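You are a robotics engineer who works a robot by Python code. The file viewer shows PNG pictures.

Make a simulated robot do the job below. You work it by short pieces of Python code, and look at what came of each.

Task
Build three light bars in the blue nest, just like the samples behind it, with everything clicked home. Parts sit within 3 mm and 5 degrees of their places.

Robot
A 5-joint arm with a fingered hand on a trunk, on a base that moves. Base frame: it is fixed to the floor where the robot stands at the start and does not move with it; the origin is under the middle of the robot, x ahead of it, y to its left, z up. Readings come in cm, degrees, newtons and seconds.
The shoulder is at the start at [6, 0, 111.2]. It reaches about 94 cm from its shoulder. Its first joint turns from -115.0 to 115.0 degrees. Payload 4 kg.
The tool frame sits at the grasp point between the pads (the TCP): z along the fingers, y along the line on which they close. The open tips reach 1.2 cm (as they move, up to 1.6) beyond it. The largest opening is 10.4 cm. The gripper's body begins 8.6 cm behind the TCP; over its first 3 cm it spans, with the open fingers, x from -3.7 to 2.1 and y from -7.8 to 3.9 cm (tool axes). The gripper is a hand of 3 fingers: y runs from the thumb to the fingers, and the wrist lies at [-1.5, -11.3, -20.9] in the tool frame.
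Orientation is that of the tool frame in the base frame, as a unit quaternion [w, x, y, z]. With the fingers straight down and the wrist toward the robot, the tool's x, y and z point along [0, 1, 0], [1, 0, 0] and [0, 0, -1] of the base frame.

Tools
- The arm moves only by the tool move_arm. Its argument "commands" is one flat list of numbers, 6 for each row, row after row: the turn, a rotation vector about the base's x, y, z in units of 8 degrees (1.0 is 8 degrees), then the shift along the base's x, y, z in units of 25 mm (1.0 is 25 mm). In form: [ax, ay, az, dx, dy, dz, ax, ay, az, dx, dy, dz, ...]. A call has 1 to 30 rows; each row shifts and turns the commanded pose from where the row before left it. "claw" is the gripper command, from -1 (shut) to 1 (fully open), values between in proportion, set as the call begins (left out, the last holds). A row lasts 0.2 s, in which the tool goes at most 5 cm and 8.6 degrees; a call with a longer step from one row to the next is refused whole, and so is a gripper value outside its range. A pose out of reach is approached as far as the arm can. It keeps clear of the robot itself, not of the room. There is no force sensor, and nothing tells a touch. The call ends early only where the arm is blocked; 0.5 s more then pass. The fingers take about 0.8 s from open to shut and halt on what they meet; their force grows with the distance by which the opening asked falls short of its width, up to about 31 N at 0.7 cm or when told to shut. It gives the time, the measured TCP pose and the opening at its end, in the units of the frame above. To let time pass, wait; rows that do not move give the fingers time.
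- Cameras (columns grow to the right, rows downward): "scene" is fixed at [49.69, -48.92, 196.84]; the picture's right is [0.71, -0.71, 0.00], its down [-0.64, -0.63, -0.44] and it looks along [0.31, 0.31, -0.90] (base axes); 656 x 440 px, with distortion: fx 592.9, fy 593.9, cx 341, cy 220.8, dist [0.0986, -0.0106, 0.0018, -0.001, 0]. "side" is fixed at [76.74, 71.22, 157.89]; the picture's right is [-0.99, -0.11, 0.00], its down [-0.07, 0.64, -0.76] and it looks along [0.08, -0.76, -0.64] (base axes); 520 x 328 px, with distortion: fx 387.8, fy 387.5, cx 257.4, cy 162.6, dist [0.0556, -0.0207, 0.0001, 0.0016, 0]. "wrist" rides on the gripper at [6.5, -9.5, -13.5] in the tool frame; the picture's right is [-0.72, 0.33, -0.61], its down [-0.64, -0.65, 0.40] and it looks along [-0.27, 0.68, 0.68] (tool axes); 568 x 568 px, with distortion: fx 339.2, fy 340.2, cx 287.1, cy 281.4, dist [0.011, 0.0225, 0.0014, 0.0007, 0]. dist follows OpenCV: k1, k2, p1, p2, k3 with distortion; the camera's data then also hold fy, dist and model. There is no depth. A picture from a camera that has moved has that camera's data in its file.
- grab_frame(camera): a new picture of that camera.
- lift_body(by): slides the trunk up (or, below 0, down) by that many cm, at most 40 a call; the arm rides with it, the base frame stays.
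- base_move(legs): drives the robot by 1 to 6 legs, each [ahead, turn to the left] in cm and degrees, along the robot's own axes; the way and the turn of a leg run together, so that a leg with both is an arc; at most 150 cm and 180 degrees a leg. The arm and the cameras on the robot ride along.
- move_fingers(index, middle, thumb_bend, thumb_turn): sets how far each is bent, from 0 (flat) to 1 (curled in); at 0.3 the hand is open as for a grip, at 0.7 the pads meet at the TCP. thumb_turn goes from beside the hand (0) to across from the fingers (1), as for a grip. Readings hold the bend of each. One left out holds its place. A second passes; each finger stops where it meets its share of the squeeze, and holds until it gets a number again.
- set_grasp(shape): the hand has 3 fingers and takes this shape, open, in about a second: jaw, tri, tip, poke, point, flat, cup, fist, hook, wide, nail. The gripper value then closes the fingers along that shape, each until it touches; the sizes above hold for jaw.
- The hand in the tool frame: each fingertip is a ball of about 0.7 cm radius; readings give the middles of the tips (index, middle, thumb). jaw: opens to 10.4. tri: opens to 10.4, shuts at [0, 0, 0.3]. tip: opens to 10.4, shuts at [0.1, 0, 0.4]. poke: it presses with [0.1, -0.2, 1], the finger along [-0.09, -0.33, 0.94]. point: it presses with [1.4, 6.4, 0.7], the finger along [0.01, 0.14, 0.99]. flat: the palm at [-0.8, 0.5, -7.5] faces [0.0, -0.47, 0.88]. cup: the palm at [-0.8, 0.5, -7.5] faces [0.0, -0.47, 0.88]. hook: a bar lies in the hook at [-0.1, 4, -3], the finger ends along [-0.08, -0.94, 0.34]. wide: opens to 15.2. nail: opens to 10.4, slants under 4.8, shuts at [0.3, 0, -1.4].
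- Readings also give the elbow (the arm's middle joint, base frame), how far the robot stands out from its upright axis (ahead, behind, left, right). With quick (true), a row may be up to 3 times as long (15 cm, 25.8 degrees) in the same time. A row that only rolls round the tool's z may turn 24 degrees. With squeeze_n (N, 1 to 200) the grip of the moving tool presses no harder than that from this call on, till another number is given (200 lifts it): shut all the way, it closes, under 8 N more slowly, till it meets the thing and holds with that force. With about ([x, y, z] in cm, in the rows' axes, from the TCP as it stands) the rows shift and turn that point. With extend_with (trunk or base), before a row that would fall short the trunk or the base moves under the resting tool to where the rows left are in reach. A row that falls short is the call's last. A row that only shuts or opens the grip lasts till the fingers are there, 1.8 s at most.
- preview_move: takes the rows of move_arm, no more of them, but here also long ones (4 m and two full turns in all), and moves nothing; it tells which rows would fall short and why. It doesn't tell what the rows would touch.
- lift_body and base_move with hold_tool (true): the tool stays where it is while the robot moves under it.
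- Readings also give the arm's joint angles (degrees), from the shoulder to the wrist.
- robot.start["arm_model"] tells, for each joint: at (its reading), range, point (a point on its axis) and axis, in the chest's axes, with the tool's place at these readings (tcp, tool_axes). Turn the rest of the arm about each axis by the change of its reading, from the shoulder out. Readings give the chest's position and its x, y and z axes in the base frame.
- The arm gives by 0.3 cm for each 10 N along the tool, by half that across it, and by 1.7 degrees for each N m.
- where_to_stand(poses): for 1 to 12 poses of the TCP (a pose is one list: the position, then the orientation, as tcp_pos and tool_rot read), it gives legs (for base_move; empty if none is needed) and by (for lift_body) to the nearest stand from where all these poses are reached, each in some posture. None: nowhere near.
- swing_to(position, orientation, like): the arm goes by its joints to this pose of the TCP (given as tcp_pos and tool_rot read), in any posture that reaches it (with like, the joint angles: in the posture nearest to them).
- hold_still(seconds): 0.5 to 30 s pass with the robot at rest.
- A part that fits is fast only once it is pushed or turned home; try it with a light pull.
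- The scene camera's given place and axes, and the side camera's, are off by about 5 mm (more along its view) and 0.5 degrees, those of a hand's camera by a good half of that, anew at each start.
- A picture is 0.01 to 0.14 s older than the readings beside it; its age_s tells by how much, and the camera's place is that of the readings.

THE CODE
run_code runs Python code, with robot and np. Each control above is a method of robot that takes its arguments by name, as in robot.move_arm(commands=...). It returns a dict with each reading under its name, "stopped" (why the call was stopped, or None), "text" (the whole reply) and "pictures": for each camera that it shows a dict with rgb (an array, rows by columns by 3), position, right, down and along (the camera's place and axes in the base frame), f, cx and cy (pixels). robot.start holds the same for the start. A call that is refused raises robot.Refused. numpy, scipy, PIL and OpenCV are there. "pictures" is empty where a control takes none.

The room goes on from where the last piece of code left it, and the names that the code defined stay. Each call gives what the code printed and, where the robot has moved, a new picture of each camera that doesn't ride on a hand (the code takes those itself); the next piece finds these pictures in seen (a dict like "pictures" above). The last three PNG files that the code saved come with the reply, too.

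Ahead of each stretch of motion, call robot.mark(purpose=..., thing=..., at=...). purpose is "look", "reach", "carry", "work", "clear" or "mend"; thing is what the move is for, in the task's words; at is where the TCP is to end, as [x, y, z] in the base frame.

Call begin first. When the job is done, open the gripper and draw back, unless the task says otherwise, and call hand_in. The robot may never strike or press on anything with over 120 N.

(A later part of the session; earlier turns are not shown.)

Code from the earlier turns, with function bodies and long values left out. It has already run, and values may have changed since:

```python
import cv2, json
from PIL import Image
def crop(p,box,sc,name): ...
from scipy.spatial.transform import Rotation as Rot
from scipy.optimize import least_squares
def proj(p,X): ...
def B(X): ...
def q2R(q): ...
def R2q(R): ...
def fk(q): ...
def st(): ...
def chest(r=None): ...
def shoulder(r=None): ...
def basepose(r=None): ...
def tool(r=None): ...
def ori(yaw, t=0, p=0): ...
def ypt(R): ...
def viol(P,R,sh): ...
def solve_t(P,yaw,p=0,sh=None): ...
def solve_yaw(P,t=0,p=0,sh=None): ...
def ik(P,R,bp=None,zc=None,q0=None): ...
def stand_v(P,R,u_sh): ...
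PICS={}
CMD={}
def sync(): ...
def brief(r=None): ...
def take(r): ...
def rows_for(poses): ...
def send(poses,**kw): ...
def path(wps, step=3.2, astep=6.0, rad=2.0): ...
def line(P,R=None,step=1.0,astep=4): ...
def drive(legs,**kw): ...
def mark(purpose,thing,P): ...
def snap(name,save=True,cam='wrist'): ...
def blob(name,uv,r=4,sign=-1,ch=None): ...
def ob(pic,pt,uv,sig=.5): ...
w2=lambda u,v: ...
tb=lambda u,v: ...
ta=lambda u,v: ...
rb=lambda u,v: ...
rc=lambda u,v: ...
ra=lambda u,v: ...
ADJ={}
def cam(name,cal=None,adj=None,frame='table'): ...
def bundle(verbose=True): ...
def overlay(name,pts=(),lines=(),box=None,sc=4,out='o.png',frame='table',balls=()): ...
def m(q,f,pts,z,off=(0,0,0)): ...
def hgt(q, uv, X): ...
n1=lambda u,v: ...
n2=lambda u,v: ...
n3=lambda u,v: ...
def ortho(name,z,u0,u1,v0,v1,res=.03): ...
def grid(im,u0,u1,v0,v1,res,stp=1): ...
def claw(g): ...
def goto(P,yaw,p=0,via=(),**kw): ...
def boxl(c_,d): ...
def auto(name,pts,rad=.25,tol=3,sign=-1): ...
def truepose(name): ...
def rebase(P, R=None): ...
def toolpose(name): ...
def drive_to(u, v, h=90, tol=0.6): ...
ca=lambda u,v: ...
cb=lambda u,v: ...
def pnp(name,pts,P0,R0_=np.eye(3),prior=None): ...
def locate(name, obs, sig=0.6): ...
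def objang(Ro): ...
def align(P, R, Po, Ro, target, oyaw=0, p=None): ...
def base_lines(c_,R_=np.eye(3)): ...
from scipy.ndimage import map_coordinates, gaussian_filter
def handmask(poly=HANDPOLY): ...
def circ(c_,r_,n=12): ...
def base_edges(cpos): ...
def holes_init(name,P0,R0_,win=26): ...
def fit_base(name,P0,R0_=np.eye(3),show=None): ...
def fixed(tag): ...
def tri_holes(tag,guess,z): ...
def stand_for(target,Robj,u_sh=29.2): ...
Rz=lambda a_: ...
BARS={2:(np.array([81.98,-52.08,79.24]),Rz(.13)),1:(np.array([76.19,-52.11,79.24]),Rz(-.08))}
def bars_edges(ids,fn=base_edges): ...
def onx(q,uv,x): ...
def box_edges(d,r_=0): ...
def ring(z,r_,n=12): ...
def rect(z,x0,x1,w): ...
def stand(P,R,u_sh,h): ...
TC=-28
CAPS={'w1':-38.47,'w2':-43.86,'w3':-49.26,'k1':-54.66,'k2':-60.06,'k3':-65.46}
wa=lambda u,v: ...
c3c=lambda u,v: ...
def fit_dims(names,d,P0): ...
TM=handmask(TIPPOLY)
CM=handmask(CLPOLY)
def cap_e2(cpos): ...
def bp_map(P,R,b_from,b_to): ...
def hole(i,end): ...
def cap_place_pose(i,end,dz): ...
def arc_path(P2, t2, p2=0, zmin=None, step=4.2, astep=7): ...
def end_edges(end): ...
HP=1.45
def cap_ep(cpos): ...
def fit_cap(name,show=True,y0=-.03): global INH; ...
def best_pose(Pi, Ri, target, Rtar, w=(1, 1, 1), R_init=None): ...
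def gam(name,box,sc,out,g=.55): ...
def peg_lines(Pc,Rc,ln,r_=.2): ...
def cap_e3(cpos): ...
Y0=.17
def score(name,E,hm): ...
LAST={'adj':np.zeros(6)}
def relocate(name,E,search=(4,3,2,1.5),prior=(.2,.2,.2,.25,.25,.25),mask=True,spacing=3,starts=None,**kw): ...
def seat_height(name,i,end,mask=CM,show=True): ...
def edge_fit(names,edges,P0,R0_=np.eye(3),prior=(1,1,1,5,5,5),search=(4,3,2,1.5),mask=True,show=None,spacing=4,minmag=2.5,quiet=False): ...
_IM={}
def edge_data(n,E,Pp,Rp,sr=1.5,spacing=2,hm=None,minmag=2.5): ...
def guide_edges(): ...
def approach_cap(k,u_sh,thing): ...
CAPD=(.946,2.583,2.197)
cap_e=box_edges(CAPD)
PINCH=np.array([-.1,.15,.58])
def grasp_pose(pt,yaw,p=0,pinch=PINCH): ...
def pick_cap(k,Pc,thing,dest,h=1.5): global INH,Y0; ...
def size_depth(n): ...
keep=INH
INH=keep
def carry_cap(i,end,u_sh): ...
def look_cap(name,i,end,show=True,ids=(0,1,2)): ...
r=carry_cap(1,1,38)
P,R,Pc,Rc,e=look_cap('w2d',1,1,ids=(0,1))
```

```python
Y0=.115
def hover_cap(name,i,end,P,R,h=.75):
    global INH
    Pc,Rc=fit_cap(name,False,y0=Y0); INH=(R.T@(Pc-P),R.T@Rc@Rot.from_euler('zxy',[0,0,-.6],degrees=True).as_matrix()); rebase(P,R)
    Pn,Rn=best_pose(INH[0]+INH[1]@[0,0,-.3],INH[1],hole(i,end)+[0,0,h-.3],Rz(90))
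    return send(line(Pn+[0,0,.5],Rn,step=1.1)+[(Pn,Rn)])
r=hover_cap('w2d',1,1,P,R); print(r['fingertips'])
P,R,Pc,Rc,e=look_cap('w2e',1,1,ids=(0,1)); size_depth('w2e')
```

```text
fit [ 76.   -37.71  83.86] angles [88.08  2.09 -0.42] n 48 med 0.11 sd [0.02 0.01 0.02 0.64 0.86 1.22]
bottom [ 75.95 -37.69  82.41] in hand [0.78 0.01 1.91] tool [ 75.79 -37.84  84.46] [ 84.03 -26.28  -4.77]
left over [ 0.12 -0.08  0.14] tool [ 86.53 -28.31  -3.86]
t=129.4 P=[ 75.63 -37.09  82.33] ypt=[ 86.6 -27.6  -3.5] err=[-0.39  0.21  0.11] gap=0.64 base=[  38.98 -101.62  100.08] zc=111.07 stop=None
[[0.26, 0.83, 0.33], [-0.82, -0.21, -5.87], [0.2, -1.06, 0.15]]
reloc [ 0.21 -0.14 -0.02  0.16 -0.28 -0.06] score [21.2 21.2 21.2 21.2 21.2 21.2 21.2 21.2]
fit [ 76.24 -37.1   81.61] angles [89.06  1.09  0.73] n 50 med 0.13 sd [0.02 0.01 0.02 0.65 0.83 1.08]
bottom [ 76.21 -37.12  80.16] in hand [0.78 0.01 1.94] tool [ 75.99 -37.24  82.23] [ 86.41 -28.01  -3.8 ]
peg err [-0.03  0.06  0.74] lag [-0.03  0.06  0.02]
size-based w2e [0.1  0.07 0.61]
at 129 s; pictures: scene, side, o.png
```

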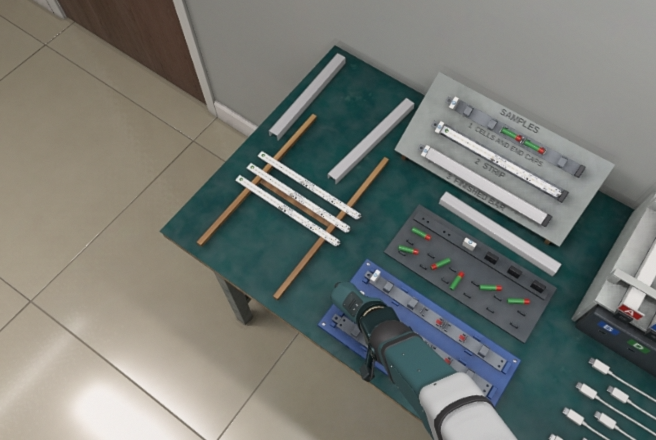

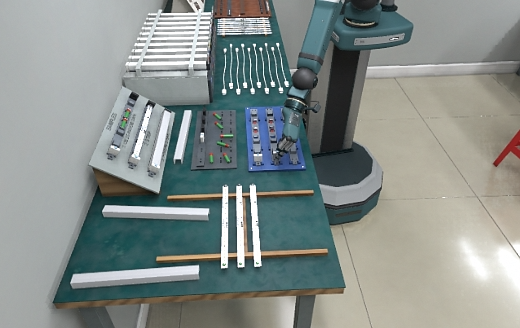

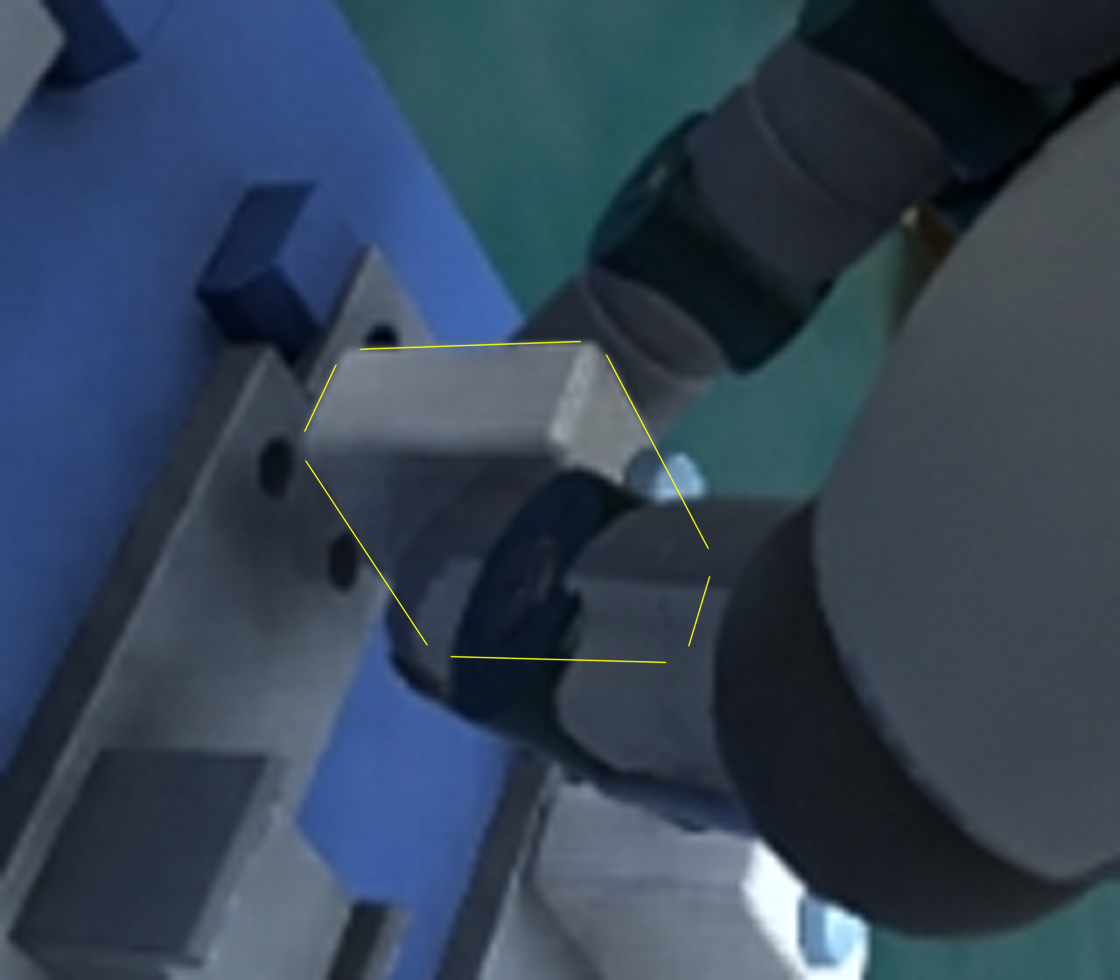

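```python
def enter_cap(name,i,end,P,e,ids=(0,1,2)):
    Rn=CMD['R']; rebase(P); Pn=P-[e[0],e[1],0]; d=e[2]-.18
    r=send([(Pn-[0,0,d*x],Rn) for x in (.3,.65,1)])
    return look_cap(name,i,end,ids=ids)
mark('work','white end cap',P-[0,0,.65])
P,R,Pc,Rc,e=enter_cap('w2f',1,1,P,e,(0,1))
```

```text
t=130.4 P=[ 75.73 -37.22  81.79] ypt=[ 86.6 -27.8  -3.6] err=[-0.3   0.08  0.12] gap=0.64 base=[  38.96 -101.66  100.08] zc=111.08 stop=None
reloc [ 0.2  -0.05  0.03  0.22 -0.5  -0.05] score [20.1 20.  20.1 20.1]
fit [ 76.26 -37.12  81.27] angles [89.11  0.87  1.2 ] n 50 med 0.16 sd [0.02 0.01 0.02 0.65 0.84 1.17]
bottom [ 76.24 -37.15  79.82] in hand [ 0.75 -0.    1.89] tool [ 76.   -37.26  81.83] [ 86.3  -28.34  -3.96]
peg err [-0.    0.03  0.4 ] lag [-0.02  0.04  0.16]
at 130 s; pictures: scene, side, o.png
```

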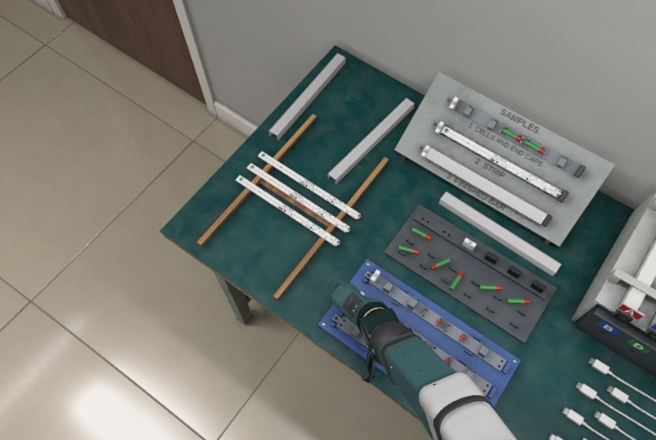

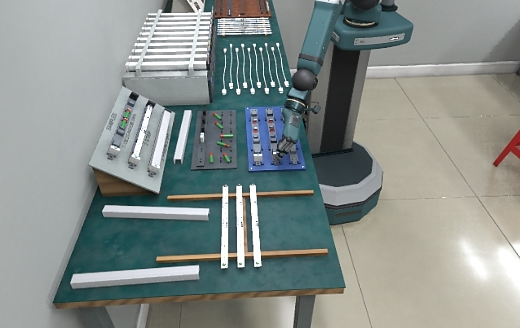

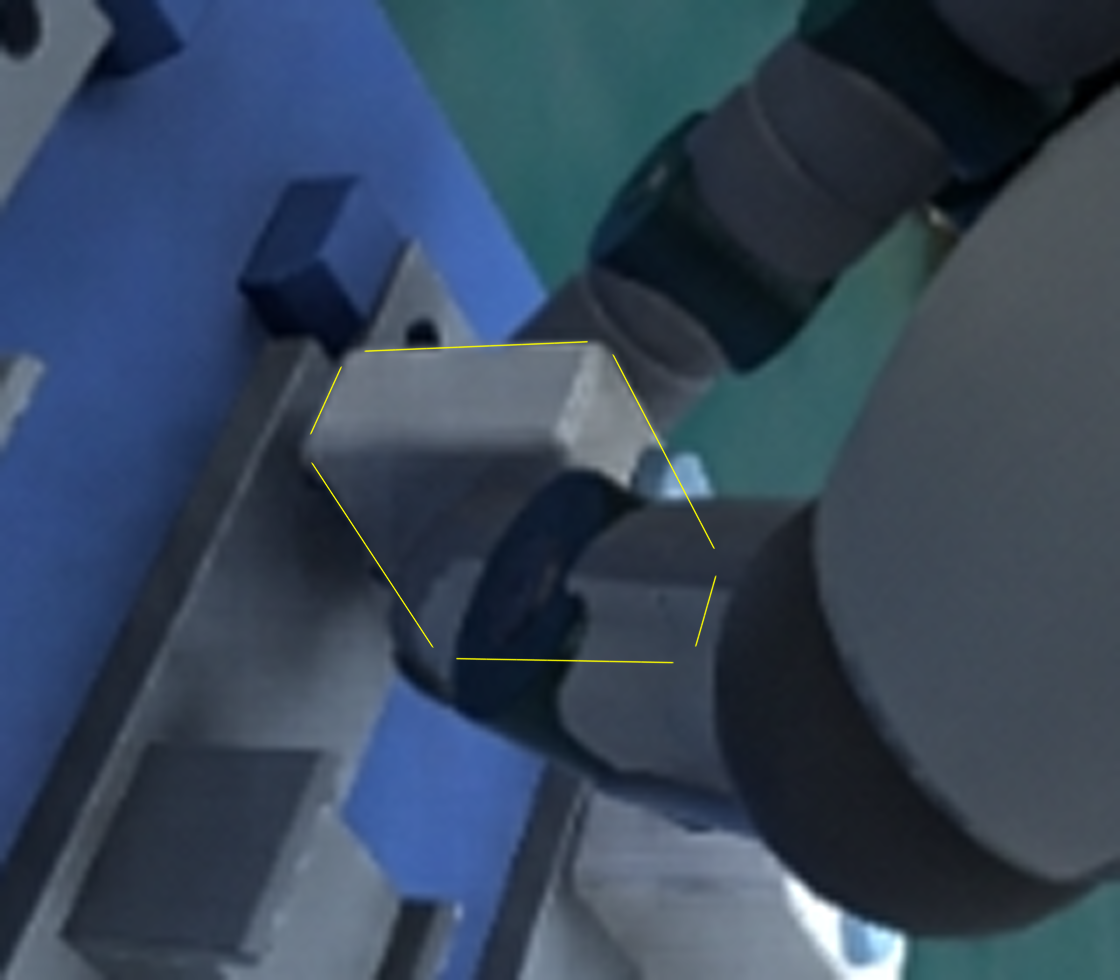

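```python
import inspect
print(brief() if callable(brief) else '')
```

```text
t=130.4 P=[ 75.73 -37.22  81.79] ypt=[ 86.6 -27.8  -3.6] err=[-0.3   0.08  0.12] gap=0.64 base=[  38.96 -101.66  100.08] zc=111.08 stop=None
at 130 s; pictures: none, as the robot has not moved
```

```python
P,R,Pc,Rc,e=look_cap('w2g',1,1,True)
crop(PICS['w2g'],(190,270,350,420),7,'a.png')
print(hole(1,1), CAPD, HP)
```

```text
reloc [ 0.2  -0.06  0.02  0.17 -0.29 -0.04] score [18.3 18.2 18.3 18.3]
fit [ 76.26 -37.12  81.26] angles [89.34  0.91  1.08] n 49 med 0.13 sd [0.02 0.01 0.02 0.64 0.83 1.15]
bottom [ 76.23 -37.15  79.81] in hand [0.75 0.   1.89] tool [ 76.   -37.27  81.82] [ 86.34 -28.14  -3.89]
peg err [-0.01  0.03  0.39] lag [-0.02  0.04  0.15]
[ 76.24 -37.18  79.42] (0.946, 2.583, 2.197) 1.45
at 130 s; pictures: o.png, a.png
```

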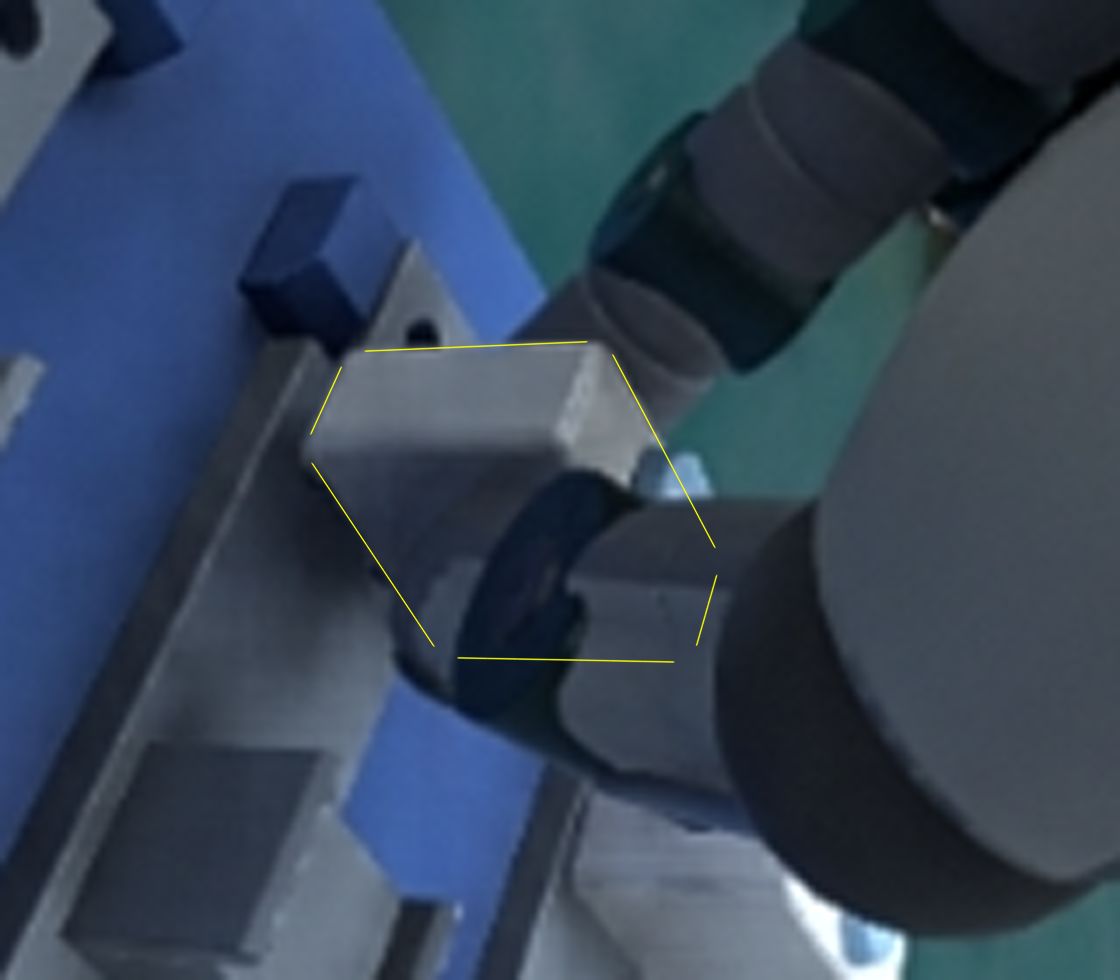

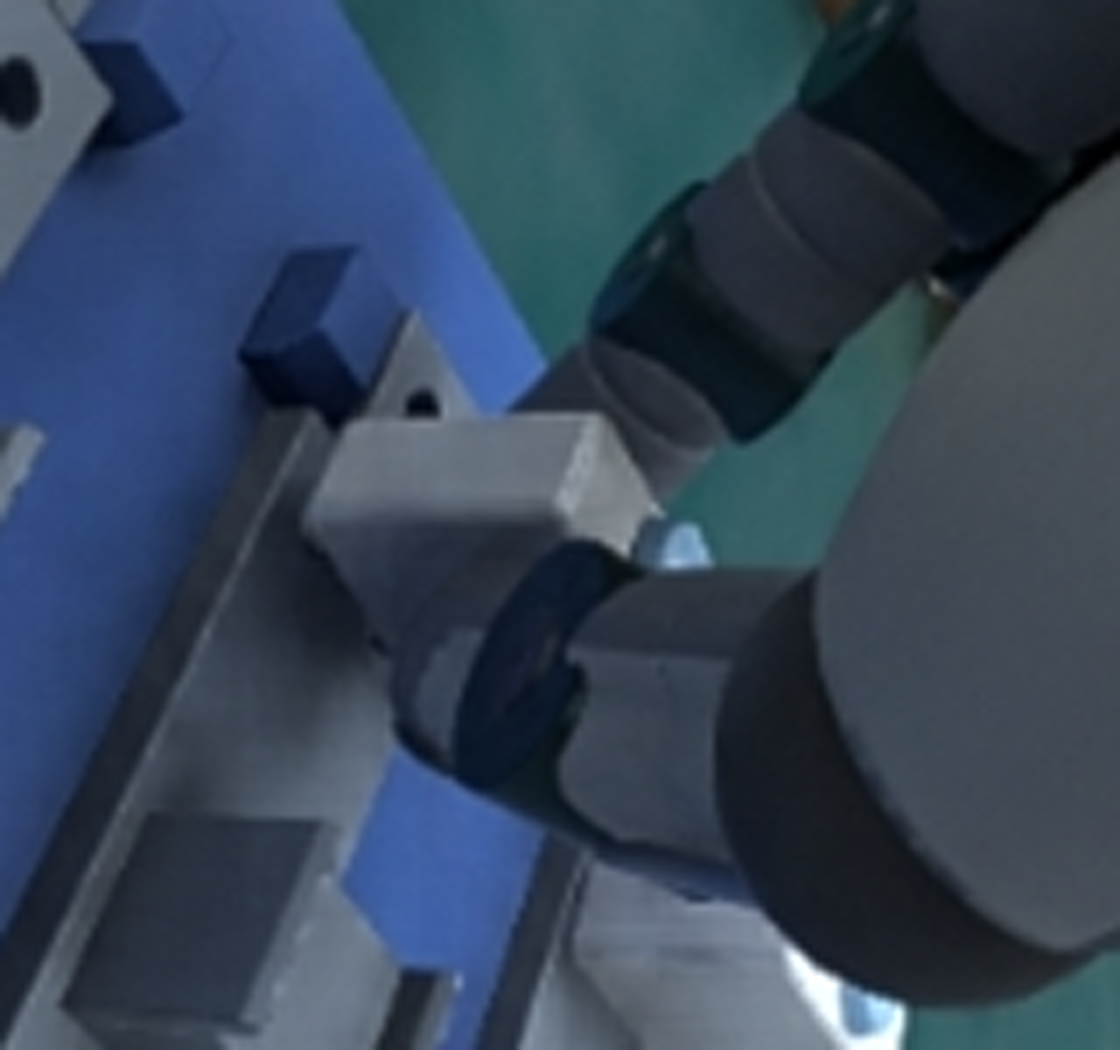

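```python
print([k for k in PICS if k.startswith('w')])
ims=[]
for k in [k for k in PICS if k.startswith('w') and PICS[k]['cam']=='wrist']:
    P_,R_=truepose(k); print(k,P_,ypt(R_))
```

```text
['w1a', 'w1b', 'w1c', 'w1d', 'w1e', 'w1f', 'w1f_g', 'w1g', 'w1h', 'w1i', 'w1j', 'w1k', 'w1l', 'w1m', 'w2a', 'w2b', 'w2c', 'w2d', 'w2e', 'w2f', 'w2g']
w1a [100.06 -38.49  84.79] [ -0.08 -27.84   0.06]
w1b [100.49 -38.45  81.02] [ -0.02 -28.09  -0.29]
w1c [100.06 -38.32  84.59] [  0.06 -27.66   0.15]
w1d [ 81.94 -37.16  84.54] [ 90.23 -27.7   -0.07]
w1e [ 81.96 -37.06  81.86] [ 89.03 -28.26  -1.79]
w1f [ 81.95 -36.95  81.68] [ 88.93 -28.38  -2.06]
w1f_g [ 81.95 -36.95  81.68] [ 88.93 -28.38  -2.06]
w1g [ 81.86 -37.1   81.83] [ 89.08 -28.2   -1.76]
w1h [ 81.95 -37.16  81.75] [ 88.98 -28.28  -1.83]
w1i [ 81.77 -37.33  81.49] [ 89.05 -28.22  -1.74]
w1j [ 81.74 -37.26  81.22] [ 88.88 -28.39  -2.1 ]
w1k [ 81.7  -37.32  81.14] [ 88.75 -28.57  -2.42]
w1l [ 81.65 -37.35  81.61] [ 89.12 -28.24  -1.66]
w1m [ 81.71 -37.38  85.54] [ 89.09 -28.39  -1.75]
w2a [100.39 -44.01  84.11] [  0.02 -27.65   0.03]
w2b [100.16 -43.68  81.1 ] [  0.1  -27.48   0.09]
w2c [100.07 -43.7   84.82] [  0.13 -27.58  -0.02]
w2d [ 75.79 -37.84  84.46] [ 84.03 -26.28  -4.77]
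w2e [ 75.99 -37.24  82.23] [ 86.41 -28.01  -3.8 ]
w2f [ 76.   -37.26  81.83] [ 86.3  -28.34  -3.96]
w2g [ 76.   -37.27  81.82] [ 86.34 -28.14  -3.89]
at 130 s; pictures: none, as the robot has not moved
```

```python
def tile(names,box,sc,out,g=.6,cols=3,fn=None):
    ims=[]
    for k in names:
        x0,y0,x1,y1=box; im=PICS[k]['rgb'][y0:y1,x0:x1].astype(float)/255
        im=np.clip((im/np.percentile(im,97))**g,0,1); c_=cv2.resize((im*255).astype(np.uint8),None,fx=sc,fy=sc,interpolation=cv2.INTER_CUBIC)
        if fn:
            q=cam(k)
            for L in fn(k):
                uv=((proj(q,np.array(L))-[x0,y0]+.5)*sc-.5); cv2.polylines(c_,[np.round(uv*16).astype(np.int32)],False,(255,255,0),1,cv2.LINE_AA,4)
        cv2.putText(c_,k,(5,20),0,.7,(255,0,0),2); ims.append(c_)
    while len(ims)%cols: ims.append(np.zeros_like(ims[0]))
    Image.fromarray(np.concatenate([np.concatenate(ims[i:i+cols],1) for i in range(0,len(ims),cols)],0)).save(out)
tile(['w1e','w1g','w1h','w1i','w2e','w2g'],(215,310,285,380),7,'a.png')
```

```text
at 130 s; pictures: a.png
```

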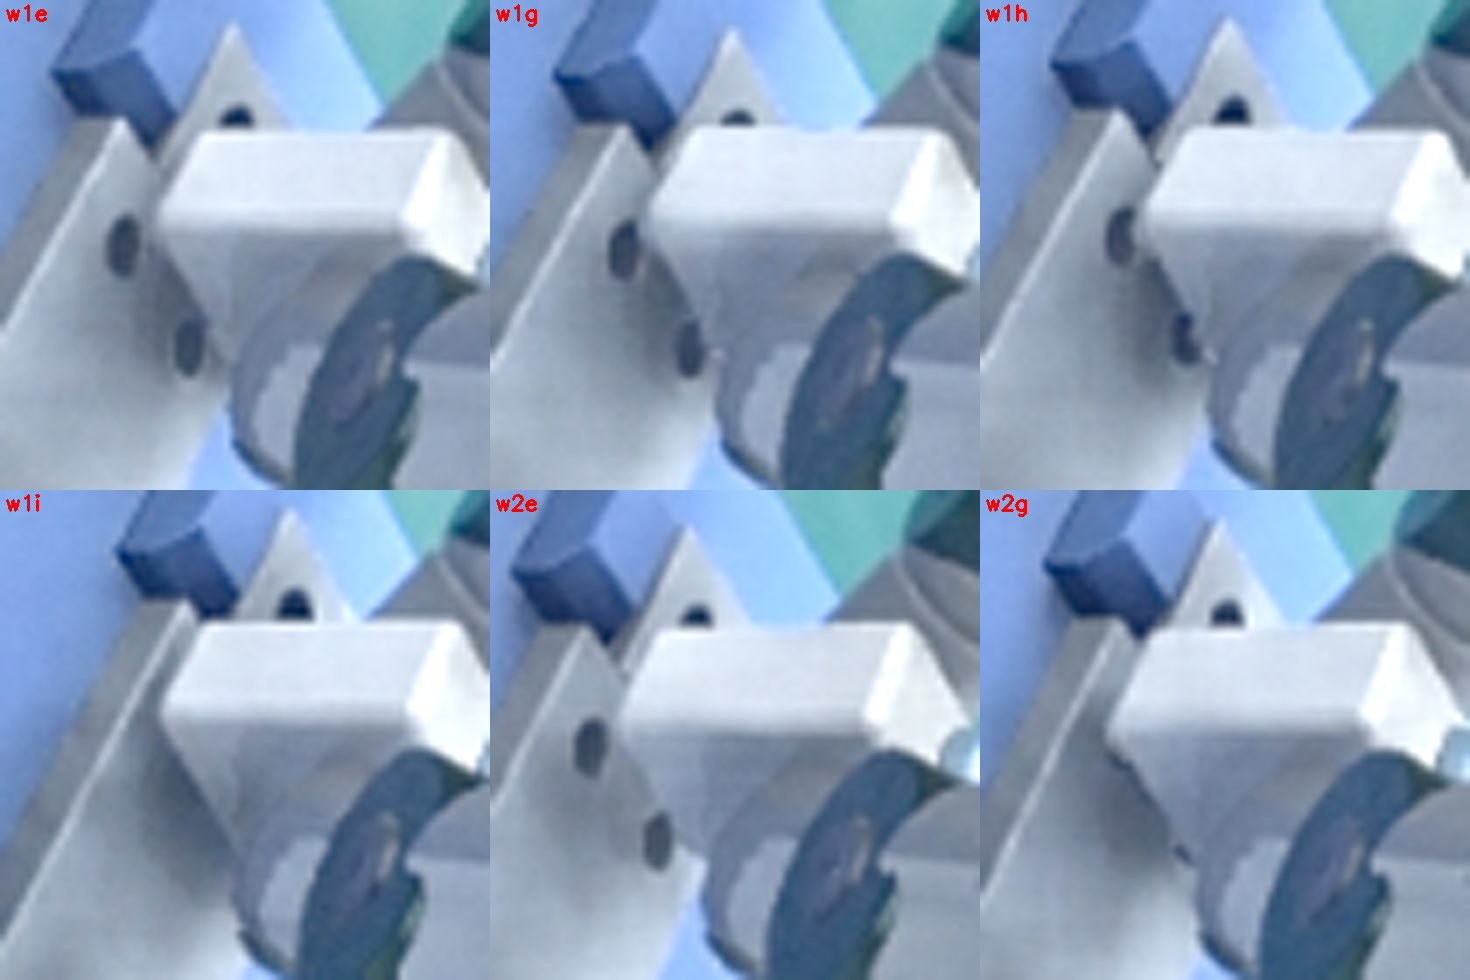

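```python
I2=INH
for k in ['w1e','w1f','w1g','w1h','w1i','w1j','w1k','w1l']:
    P_,R_=truepose(k)
    Rc=Rz(90); Pi=np.array([.6,.17,.5])
    best=None
    for dz in (0,.15,.3,.45,.6,.75):
        for dx in (-.15,0,.15):
            P0=P_+R_@np.array([0.75+dx,0.0,1.89])+[0,0,HP]+[0,0,dz-.3]; P0[1]=(P_+R_@np.array([0,.17,.5]))[1]
            Pq,Rq=edge_fit(k,cap_ep,P0,Rz(90),prior=[.3,.01,.3,2,2,2],mask=CM,spacing=1.5,search=(4,3,2,1.5),quiet=True)
            s=score(k,[Pq+np.array(l)@Rq.T for l in cap_ep(Rq.T@(cam(k)['position']-Pq))],CM)
            if best is None or s>best[0]: best=(s,Pq,Rq)
    s,Pq,Rq=best; Pb=Pq-Rq@[0,0,HP]; print(k,round(s,1),Pb-hole(2,1),R_.T@(Pb-P_),objang(Rq),P_)
```

```text
w1e 19.2 [0.26 0.24 0.54] [0.66 0.1  1.81] [87.74  1.89  1.37] [ 81.96 -37.06  81.86]
w1f 19.2 [0.25 0.33 0.49] [0.59 0.08 1.69] [88.37  0.86  2.  ] [ 81.95 -36.95  81.68]
w1g 18.7 [0.12 0.23 0.52] [0.68 0.13 1.78] [88.08  1.79  0.27] [ 81.86 -37.1   81.83]
w1h 19.7 [0.2  0.16 0.45] [0.69 0.12 1.76] [87.55  3.76  0.49] [ 81.95 -37.16  81.75]
w1i 19.4 [ 0.08 -0.01  0.22] [0.62 0.12 1.77] [89.01  1.02  0.42] [ 81.77 -37.33  81.49]
w1j 19.7 [0.08 0.02 0.09] [0.54 0.08 1.66] [90.56 -0.21  2.04] [ 81.74 -37.26  81.22]
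w1k 20.5 [ 0.07 -0.02  0.12] [0.47 0.09 1.57] [89.91 -0.79  1.36] [ 81.7  -37.32  81.14]
w1l 19.2 [ 0.08 -0.01  0.33] [0.51 0.15 1.83] [90.07 -1.04 -0.43] [ 81.65 -37.35  81.61]
at 130 s; pictures: none, as the robot has not moved
```

```python
mark('work','white end cap of the middle bar',CMD['P']+[.08,0,-.7])
P0=CMD['P'].copy(); Rn=CMD['R']
r=send([(P0+[.08,0,-.12],Rn),(P0+[.1,0,-.3],Rn)],squeeze_n=16)
P,R,Pc,Rc,e=look_cap('w2h',1,1,False)
tile(['w1i','w1j','w2g','w2h'],(215,310,285,380),7,'a.png',cols=2)
```

```text
t=131.0 P=[ 75.74 -37.18  81.62] ypt=[ 86.6 -27.8  -3.6] err=[-0.38  0.12  0.25] gap=0.61 base=[  38.95 -101.68  100.07] zc=111.08 stop=None
reloc [ 0.14 -0.19  0.04  0.1  -0.1  -0.01] score [18.5 18.5 13.8 18.5 18.5]
fit [ 76.33 -37.19  81.16] angles [86.91  1.35 -1.8 ] n 44 med 0.08 sd [0.02 0.01 0.02 0.66 0.84 1.33]
bottom [ 76.3  -37.15  79.71] in hand [0.65 0.08 1.9 ] tool [ 75.97 -37.34  81.68] [ 86.37 -28.01  -3.9 ]
peg err [0.05 0.04 0.29] lag [-0.15 -0.04  0.31]
at 131 s; pictures: scene, side, a.png
```

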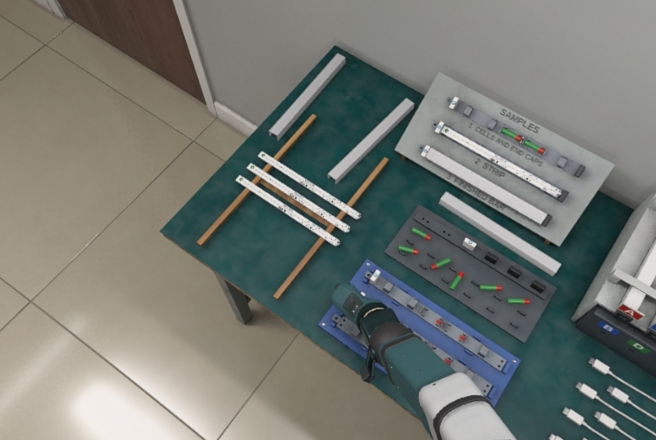

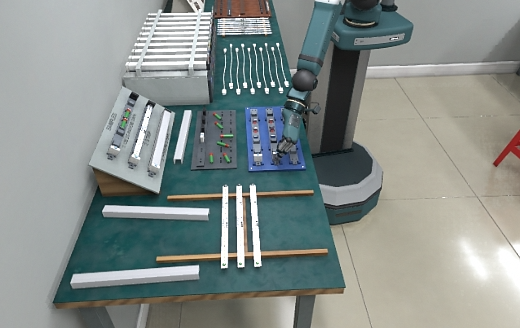

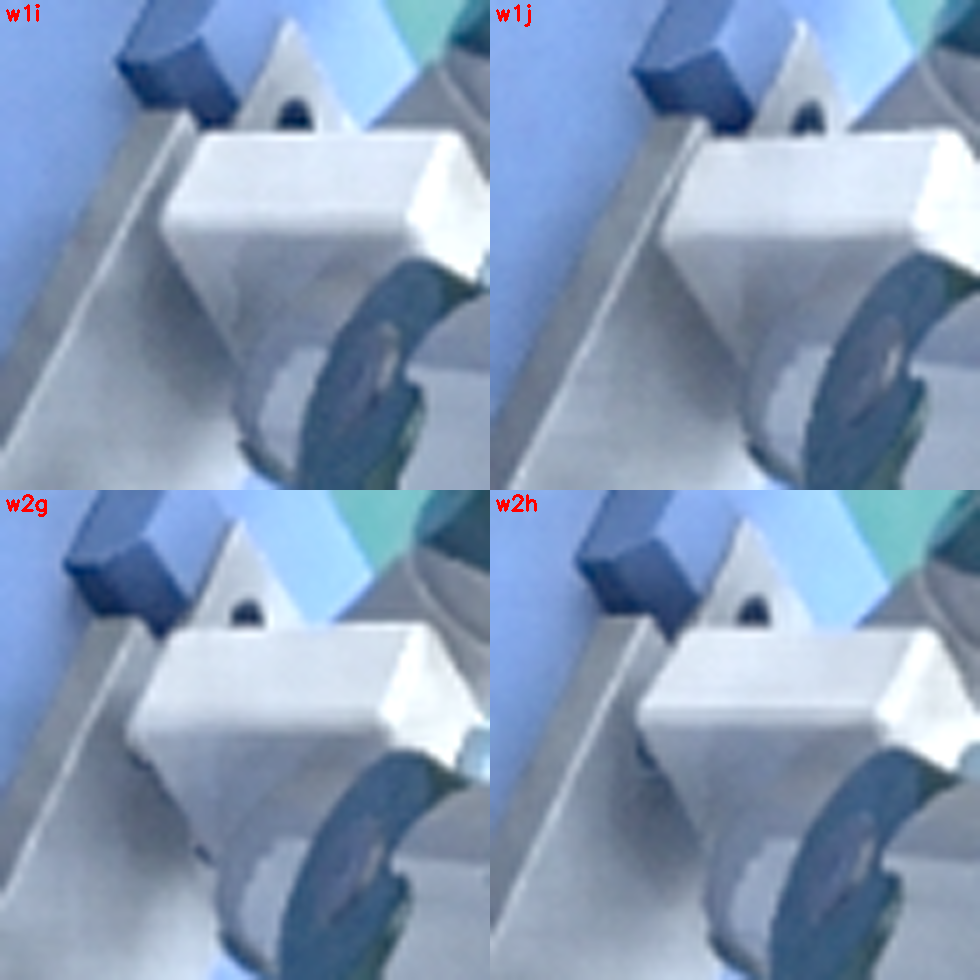

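```python
print(r['fingertips'])
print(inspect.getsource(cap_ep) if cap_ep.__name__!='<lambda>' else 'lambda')
Pc,Rc=fit_cap('w2h',True,y0=Y0)
tile(['w2e','w2g','w2h','w1k'],(225,315,325,395),7,'a.png',cols=2,g=.8)
```

```text
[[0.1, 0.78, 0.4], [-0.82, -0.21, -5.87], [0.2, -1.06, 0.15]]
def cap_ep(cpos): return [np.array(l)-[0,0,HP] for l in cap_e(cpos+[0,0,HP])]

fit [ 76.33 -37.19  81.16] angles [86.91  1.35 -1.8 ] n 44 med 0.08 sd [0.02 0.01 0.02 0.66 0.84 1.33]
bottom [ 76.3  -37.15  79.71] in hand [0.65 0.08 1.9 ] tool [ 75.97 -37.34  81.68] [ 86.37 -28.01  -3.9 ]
at 131 s; pictures: o.png, a.png
```

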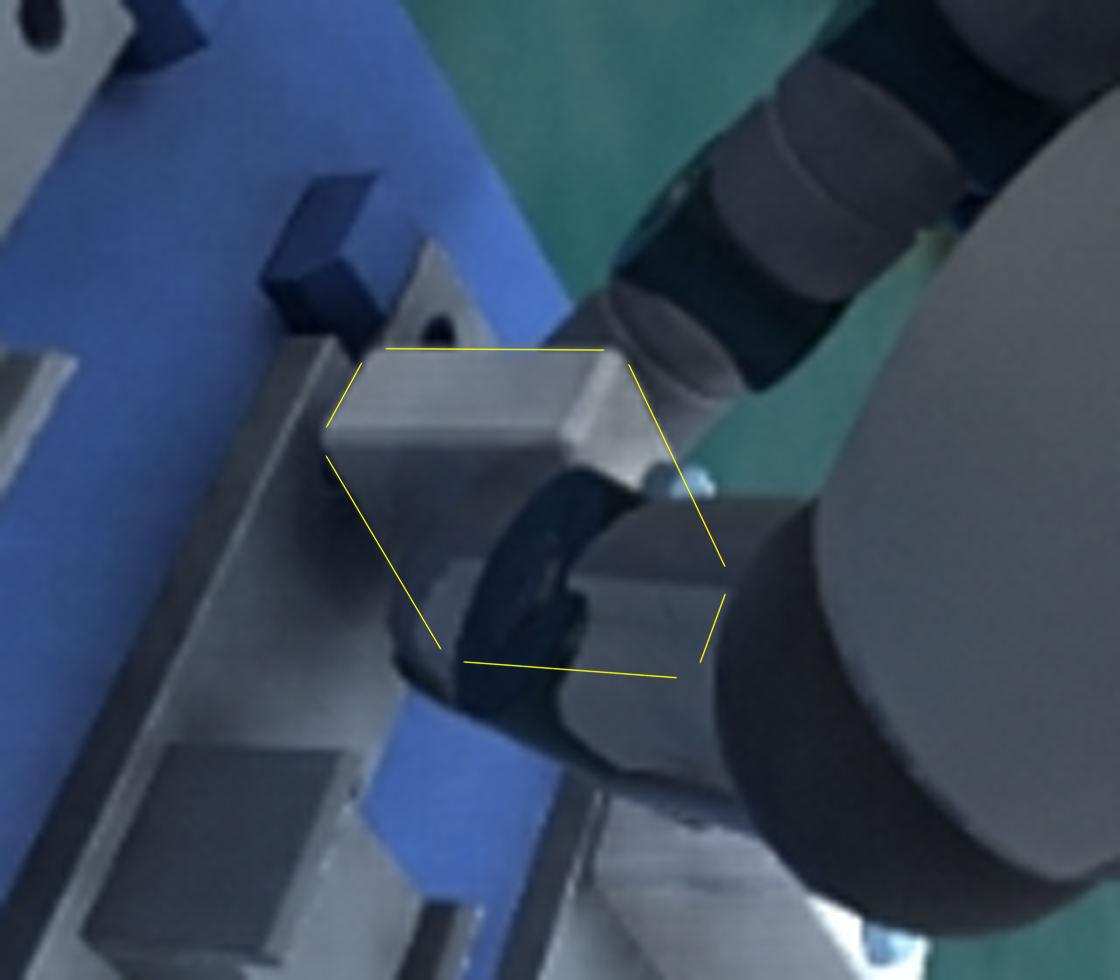

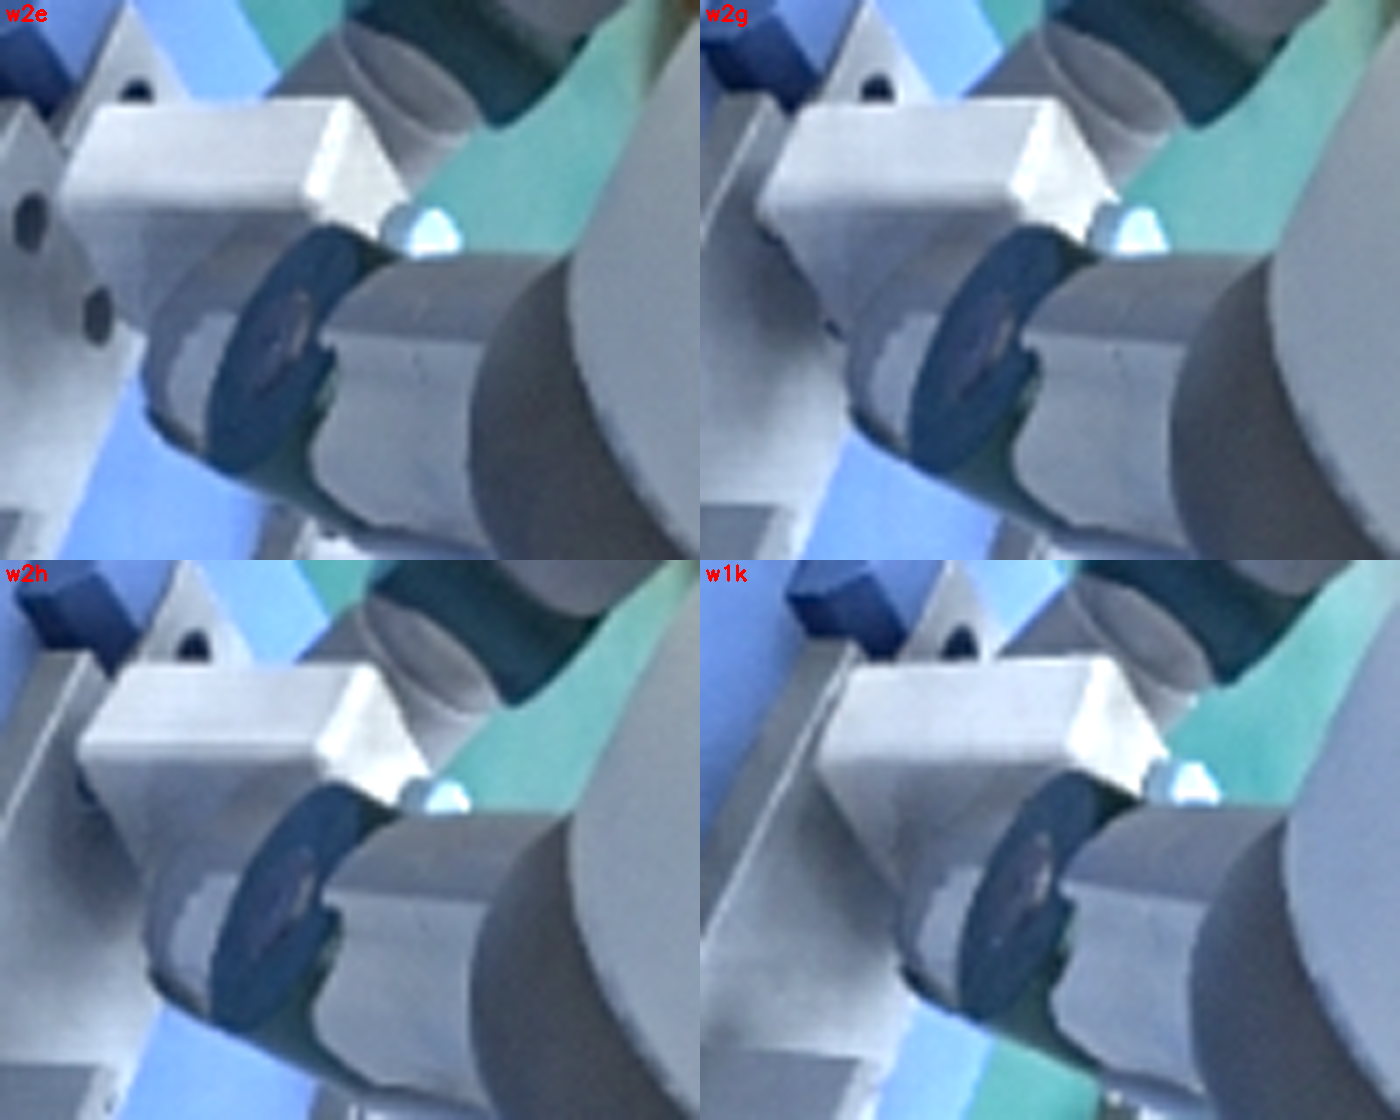

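```python
def cap_e2(cpos):
    E=cap_e(cpos); hx,hy,hz=CAPD; sx=np.sign(cpos[0]); sy=np.sign(cpos[1])
    E.append([np.array([sx*(hx/2-.015),sy*(hy/2-.015),.2]),np.array([sx*(hx/2-.015),sy*(hy/2-.015),hz-.25])])
    E.append([np.array([-.3,sy*(hy/2-.015),hz-.015]),np.array([.3,sy*(hy/2-.015),hz-.015])])
    return E
def cap_ep2(cpos): return [np.array(l)-[0,0,HP] for l in cap_e2(cpos+[0,0,HP])]
def fit2(k,y0,Rc0=None,Pi=(.75,0,1.89),show=None):
    P_,R_=truepose(k); Rc0=Rz(90) if Rc0 is None else Rc0; best=None
    ax=int(abs(R_[1,1])>abs(R_[0,1])); pr=[.3,.3,.3,6,6,6]; pr[ax]=.005
    for dz in (-.1,0,.1):
        for dx in (-.1,0,.1):
            P0=P_+R_@(np.array(Pi)+[dx,0,dz])+[0,0,HP]; P0[ax]=(P_+R_@np.array([0,y0,.5]))[ax]
            Pq,Rq=edge_fit(k,cap_ep2,P0,Rc0,prior=pr,mask=CM,spacing=1,search=(3,2,1.5,1.5),quiet=True)
            s=score(k,[Pq+np.array(l)@Rq.T for l in cap_ep2(Rq.T@(cam(k)['position']-Pq))],CM)
            if best is None or s>best[0]: best=(s,Pq,Rq)
    s,Pq,Rq=best
    if show: overlay(k,lines=[Pq+np.array(l)@Rq.T for l in cap_ep2(Rq.T@(cam(k)['position']-Pq))],box=(220,310,320,390),sc=10,out=show)
    return Pq-Rq@[0,0,HP],Rq,s
for k,i in [('w1e',2),('w1h',2),('w1i',2),('w1j',2),('w1k',2),('w1l',2),('w2e',1),('w2f',1),('w2g',1),('w2h',1)]:
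    Pb,Rq,s=fit2(k,.17 if i==2 else .115,show='a.png' if k=='w2h' else ('b.png' if k=='w2g' else None)); P_,R_=truepose(k)
    st_=PICS[k]['state']
    print(k,round(s,1),Pb-hole(i,1),objang(Rq),R_.T@(Pb-P_), np.array(st_['fingertips'])[[0,2]].ravel() if isinstance(st_,dict) and 'fingertips' in st_ else type(st_))
```

```text
w1e 19.9 [0.34 0.33 0.54] [88.54 -1.94 -2.12] [0.58 0.18 1.84] [ 0.07  0.92  0.32  0.08 -0.95  0.21]
w1h 19.4 [0.29 0.24 0.48] [89.08 -0.98 -2.71] [0.6  0.2  1.78] [ 0.07  0.92  0.32  0.13 -1.02  0.2 ]
w1i 19.2 [0.14 0.04 0.22] [89.36 -1.97 -1.46] [0.57 0.17 1.8 ] [ 0.07  0.92  0.32  0.13 -1.02  0.2 ]
w1j 19.4 [0.14 0.07 0.09] [90.83 -2.95  0.19] [0.49 0.12 1.68] [ 0.15  0.93  0.31 -0.07 -0.82  0.24]
w1k 15.3 [-0.02 -0.09 -0.1 ] [90.32  2.96  4.19] [0.65 0.01 1.72] [ 0.05  0.89  0.27 -0.07 -0.92  0.21]
w1l 20.3 [0.13 0.01 0.38] [91.94 -5.05 -1.21] [0.45 0.17 1.81] [ 0.09  0.83  0.41  0.02 -1.05  0.21]
w2e 19.5 [-0.1   0.06  0.74] [90.12  3.57  0.43] [0.85 0.01 1.9 ] [ 0.26  0.83  0.33  0.2  -1.06  0.15]
w2f 19.8 [0.07 0.08 0.41] [89.04 -2.57 -0.97] [0.69 0.04 1.91] [ 0.26  0.83  0.33  0.2  -1.06  0.15]
w2g 19.6 [0.06 0.07 0.4 ] [89.01 -2.4  -0.91] [0.69 0.04 1.91] [ 0.26  0.83  0.33  0.2  -1.06  0.15]
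w2h 20.1 [0.16 0.08 0.29] [85.03 -2.68 -4.27] [0.56 0.13 1.94] [ 0.1   0.78  0.4   0.2  -1.06  0.15]
at 131 s; pictures: b.png, a.png
```

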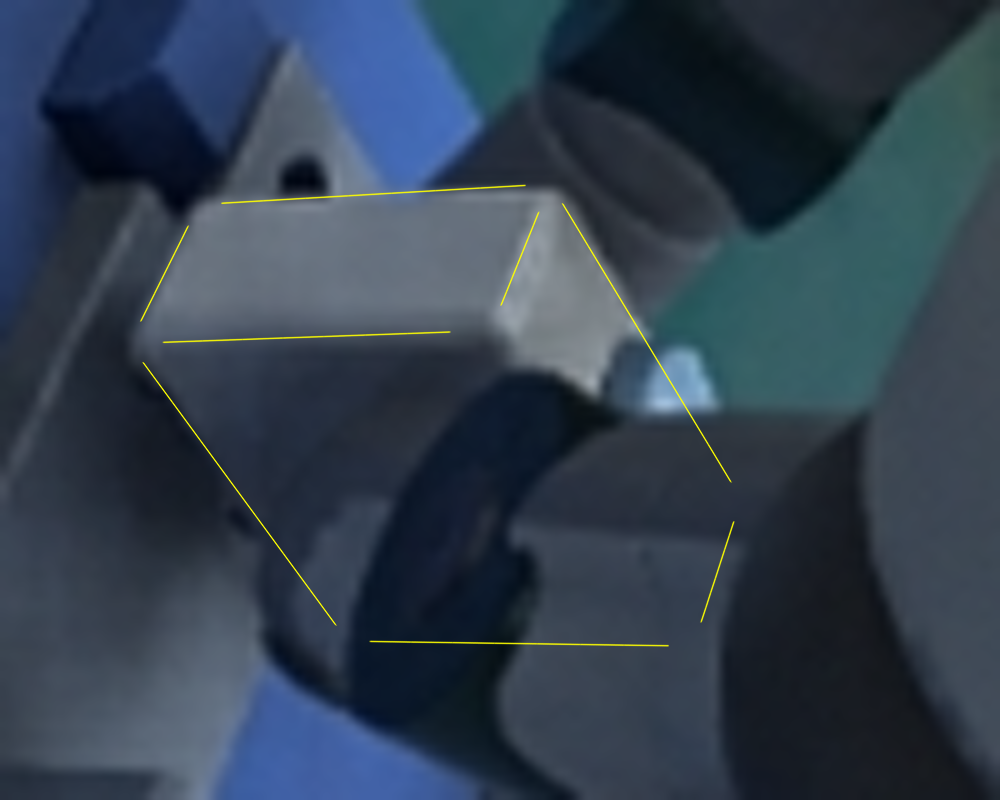

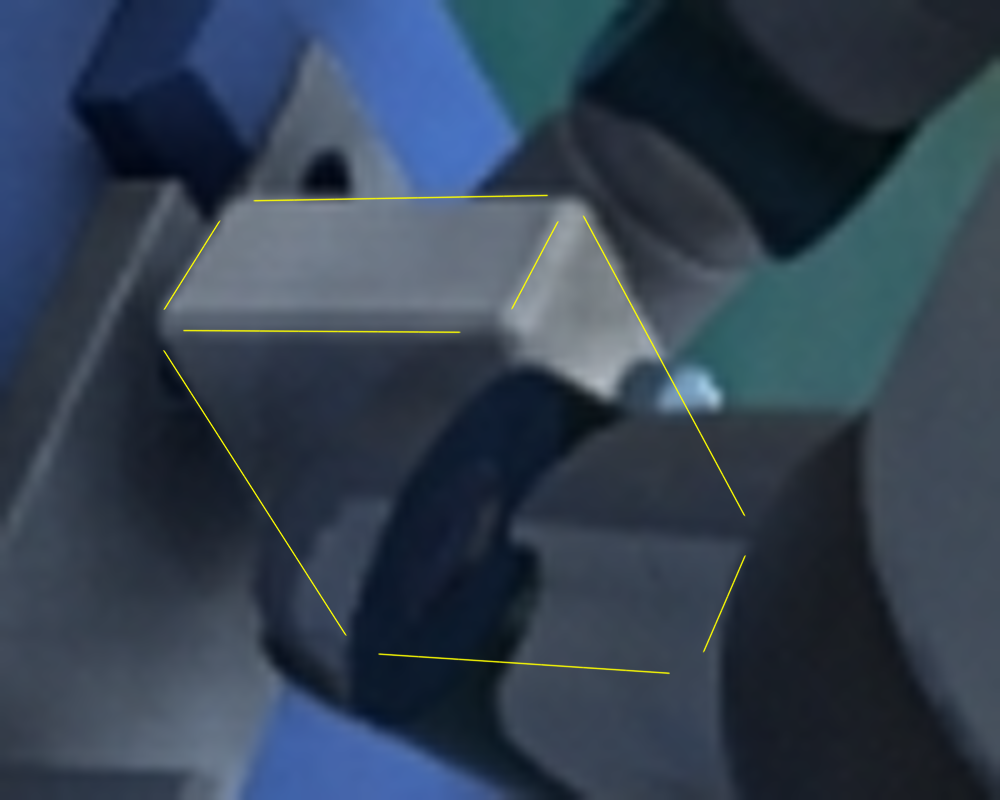

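```python
P0=CMD['P'].copy(); Rn=CMD['R']
r=send([(P0+[-.03,0,-.2],Rn),(P0+[-.06,0,-.42],Rn),(P0+[-.08,0,-.62],Rn)],squeeze_n=26)
P,R,Pc,Rc,e=look_cap('w2i',1,1,False)
Pb,Rq,s=fit2('w2i',.115); print(Pb-hole(1,1),objang(Rq),r['fingertips'])
tile(['w1i','w1j','w2h','w2i'],(215,310,285,380),7,'a.png',cols=2)
```

```text
t=131.9 P=[ 75.75 -37.13  81.28] ypt=[ 86.4 -27.9  -3.9] err=[-0.29  0.17  0.53] gap=0.45 base=[  38.97 -101.57  100.08] zc=111.29 stop=None
reloc [ 0.14 -0.29  0.04 -0.05  0.17  0.02] score [18.1 16.2 18.1 18.2]
fit [ 76.28 -37.24  80.96] angles [88.21  2.07 -0.13] n 45 med 0.08 sd [0.02 0.01 0.02 0.65 0.85 1.2 ]
bottom [ 76.22 -37.23  79.51] in hand [0.61 0.05 1.76] tool [ 75.94 -37.38  81.35] [ 86.34 -27.76  -3.93]
peg err [-0.03 -0.05  0.09] lag [-0.11 -0.08  0.59]
[ 0.07 -0.    0.1 ] [87.49 -1.89 -2.56] [[0.1, 0.78, 0.4], [-0.82, -0.21, -5.87], [0.09, -1.06, 0.2]]
at 132 s; pictures: scene, side, a.png
```

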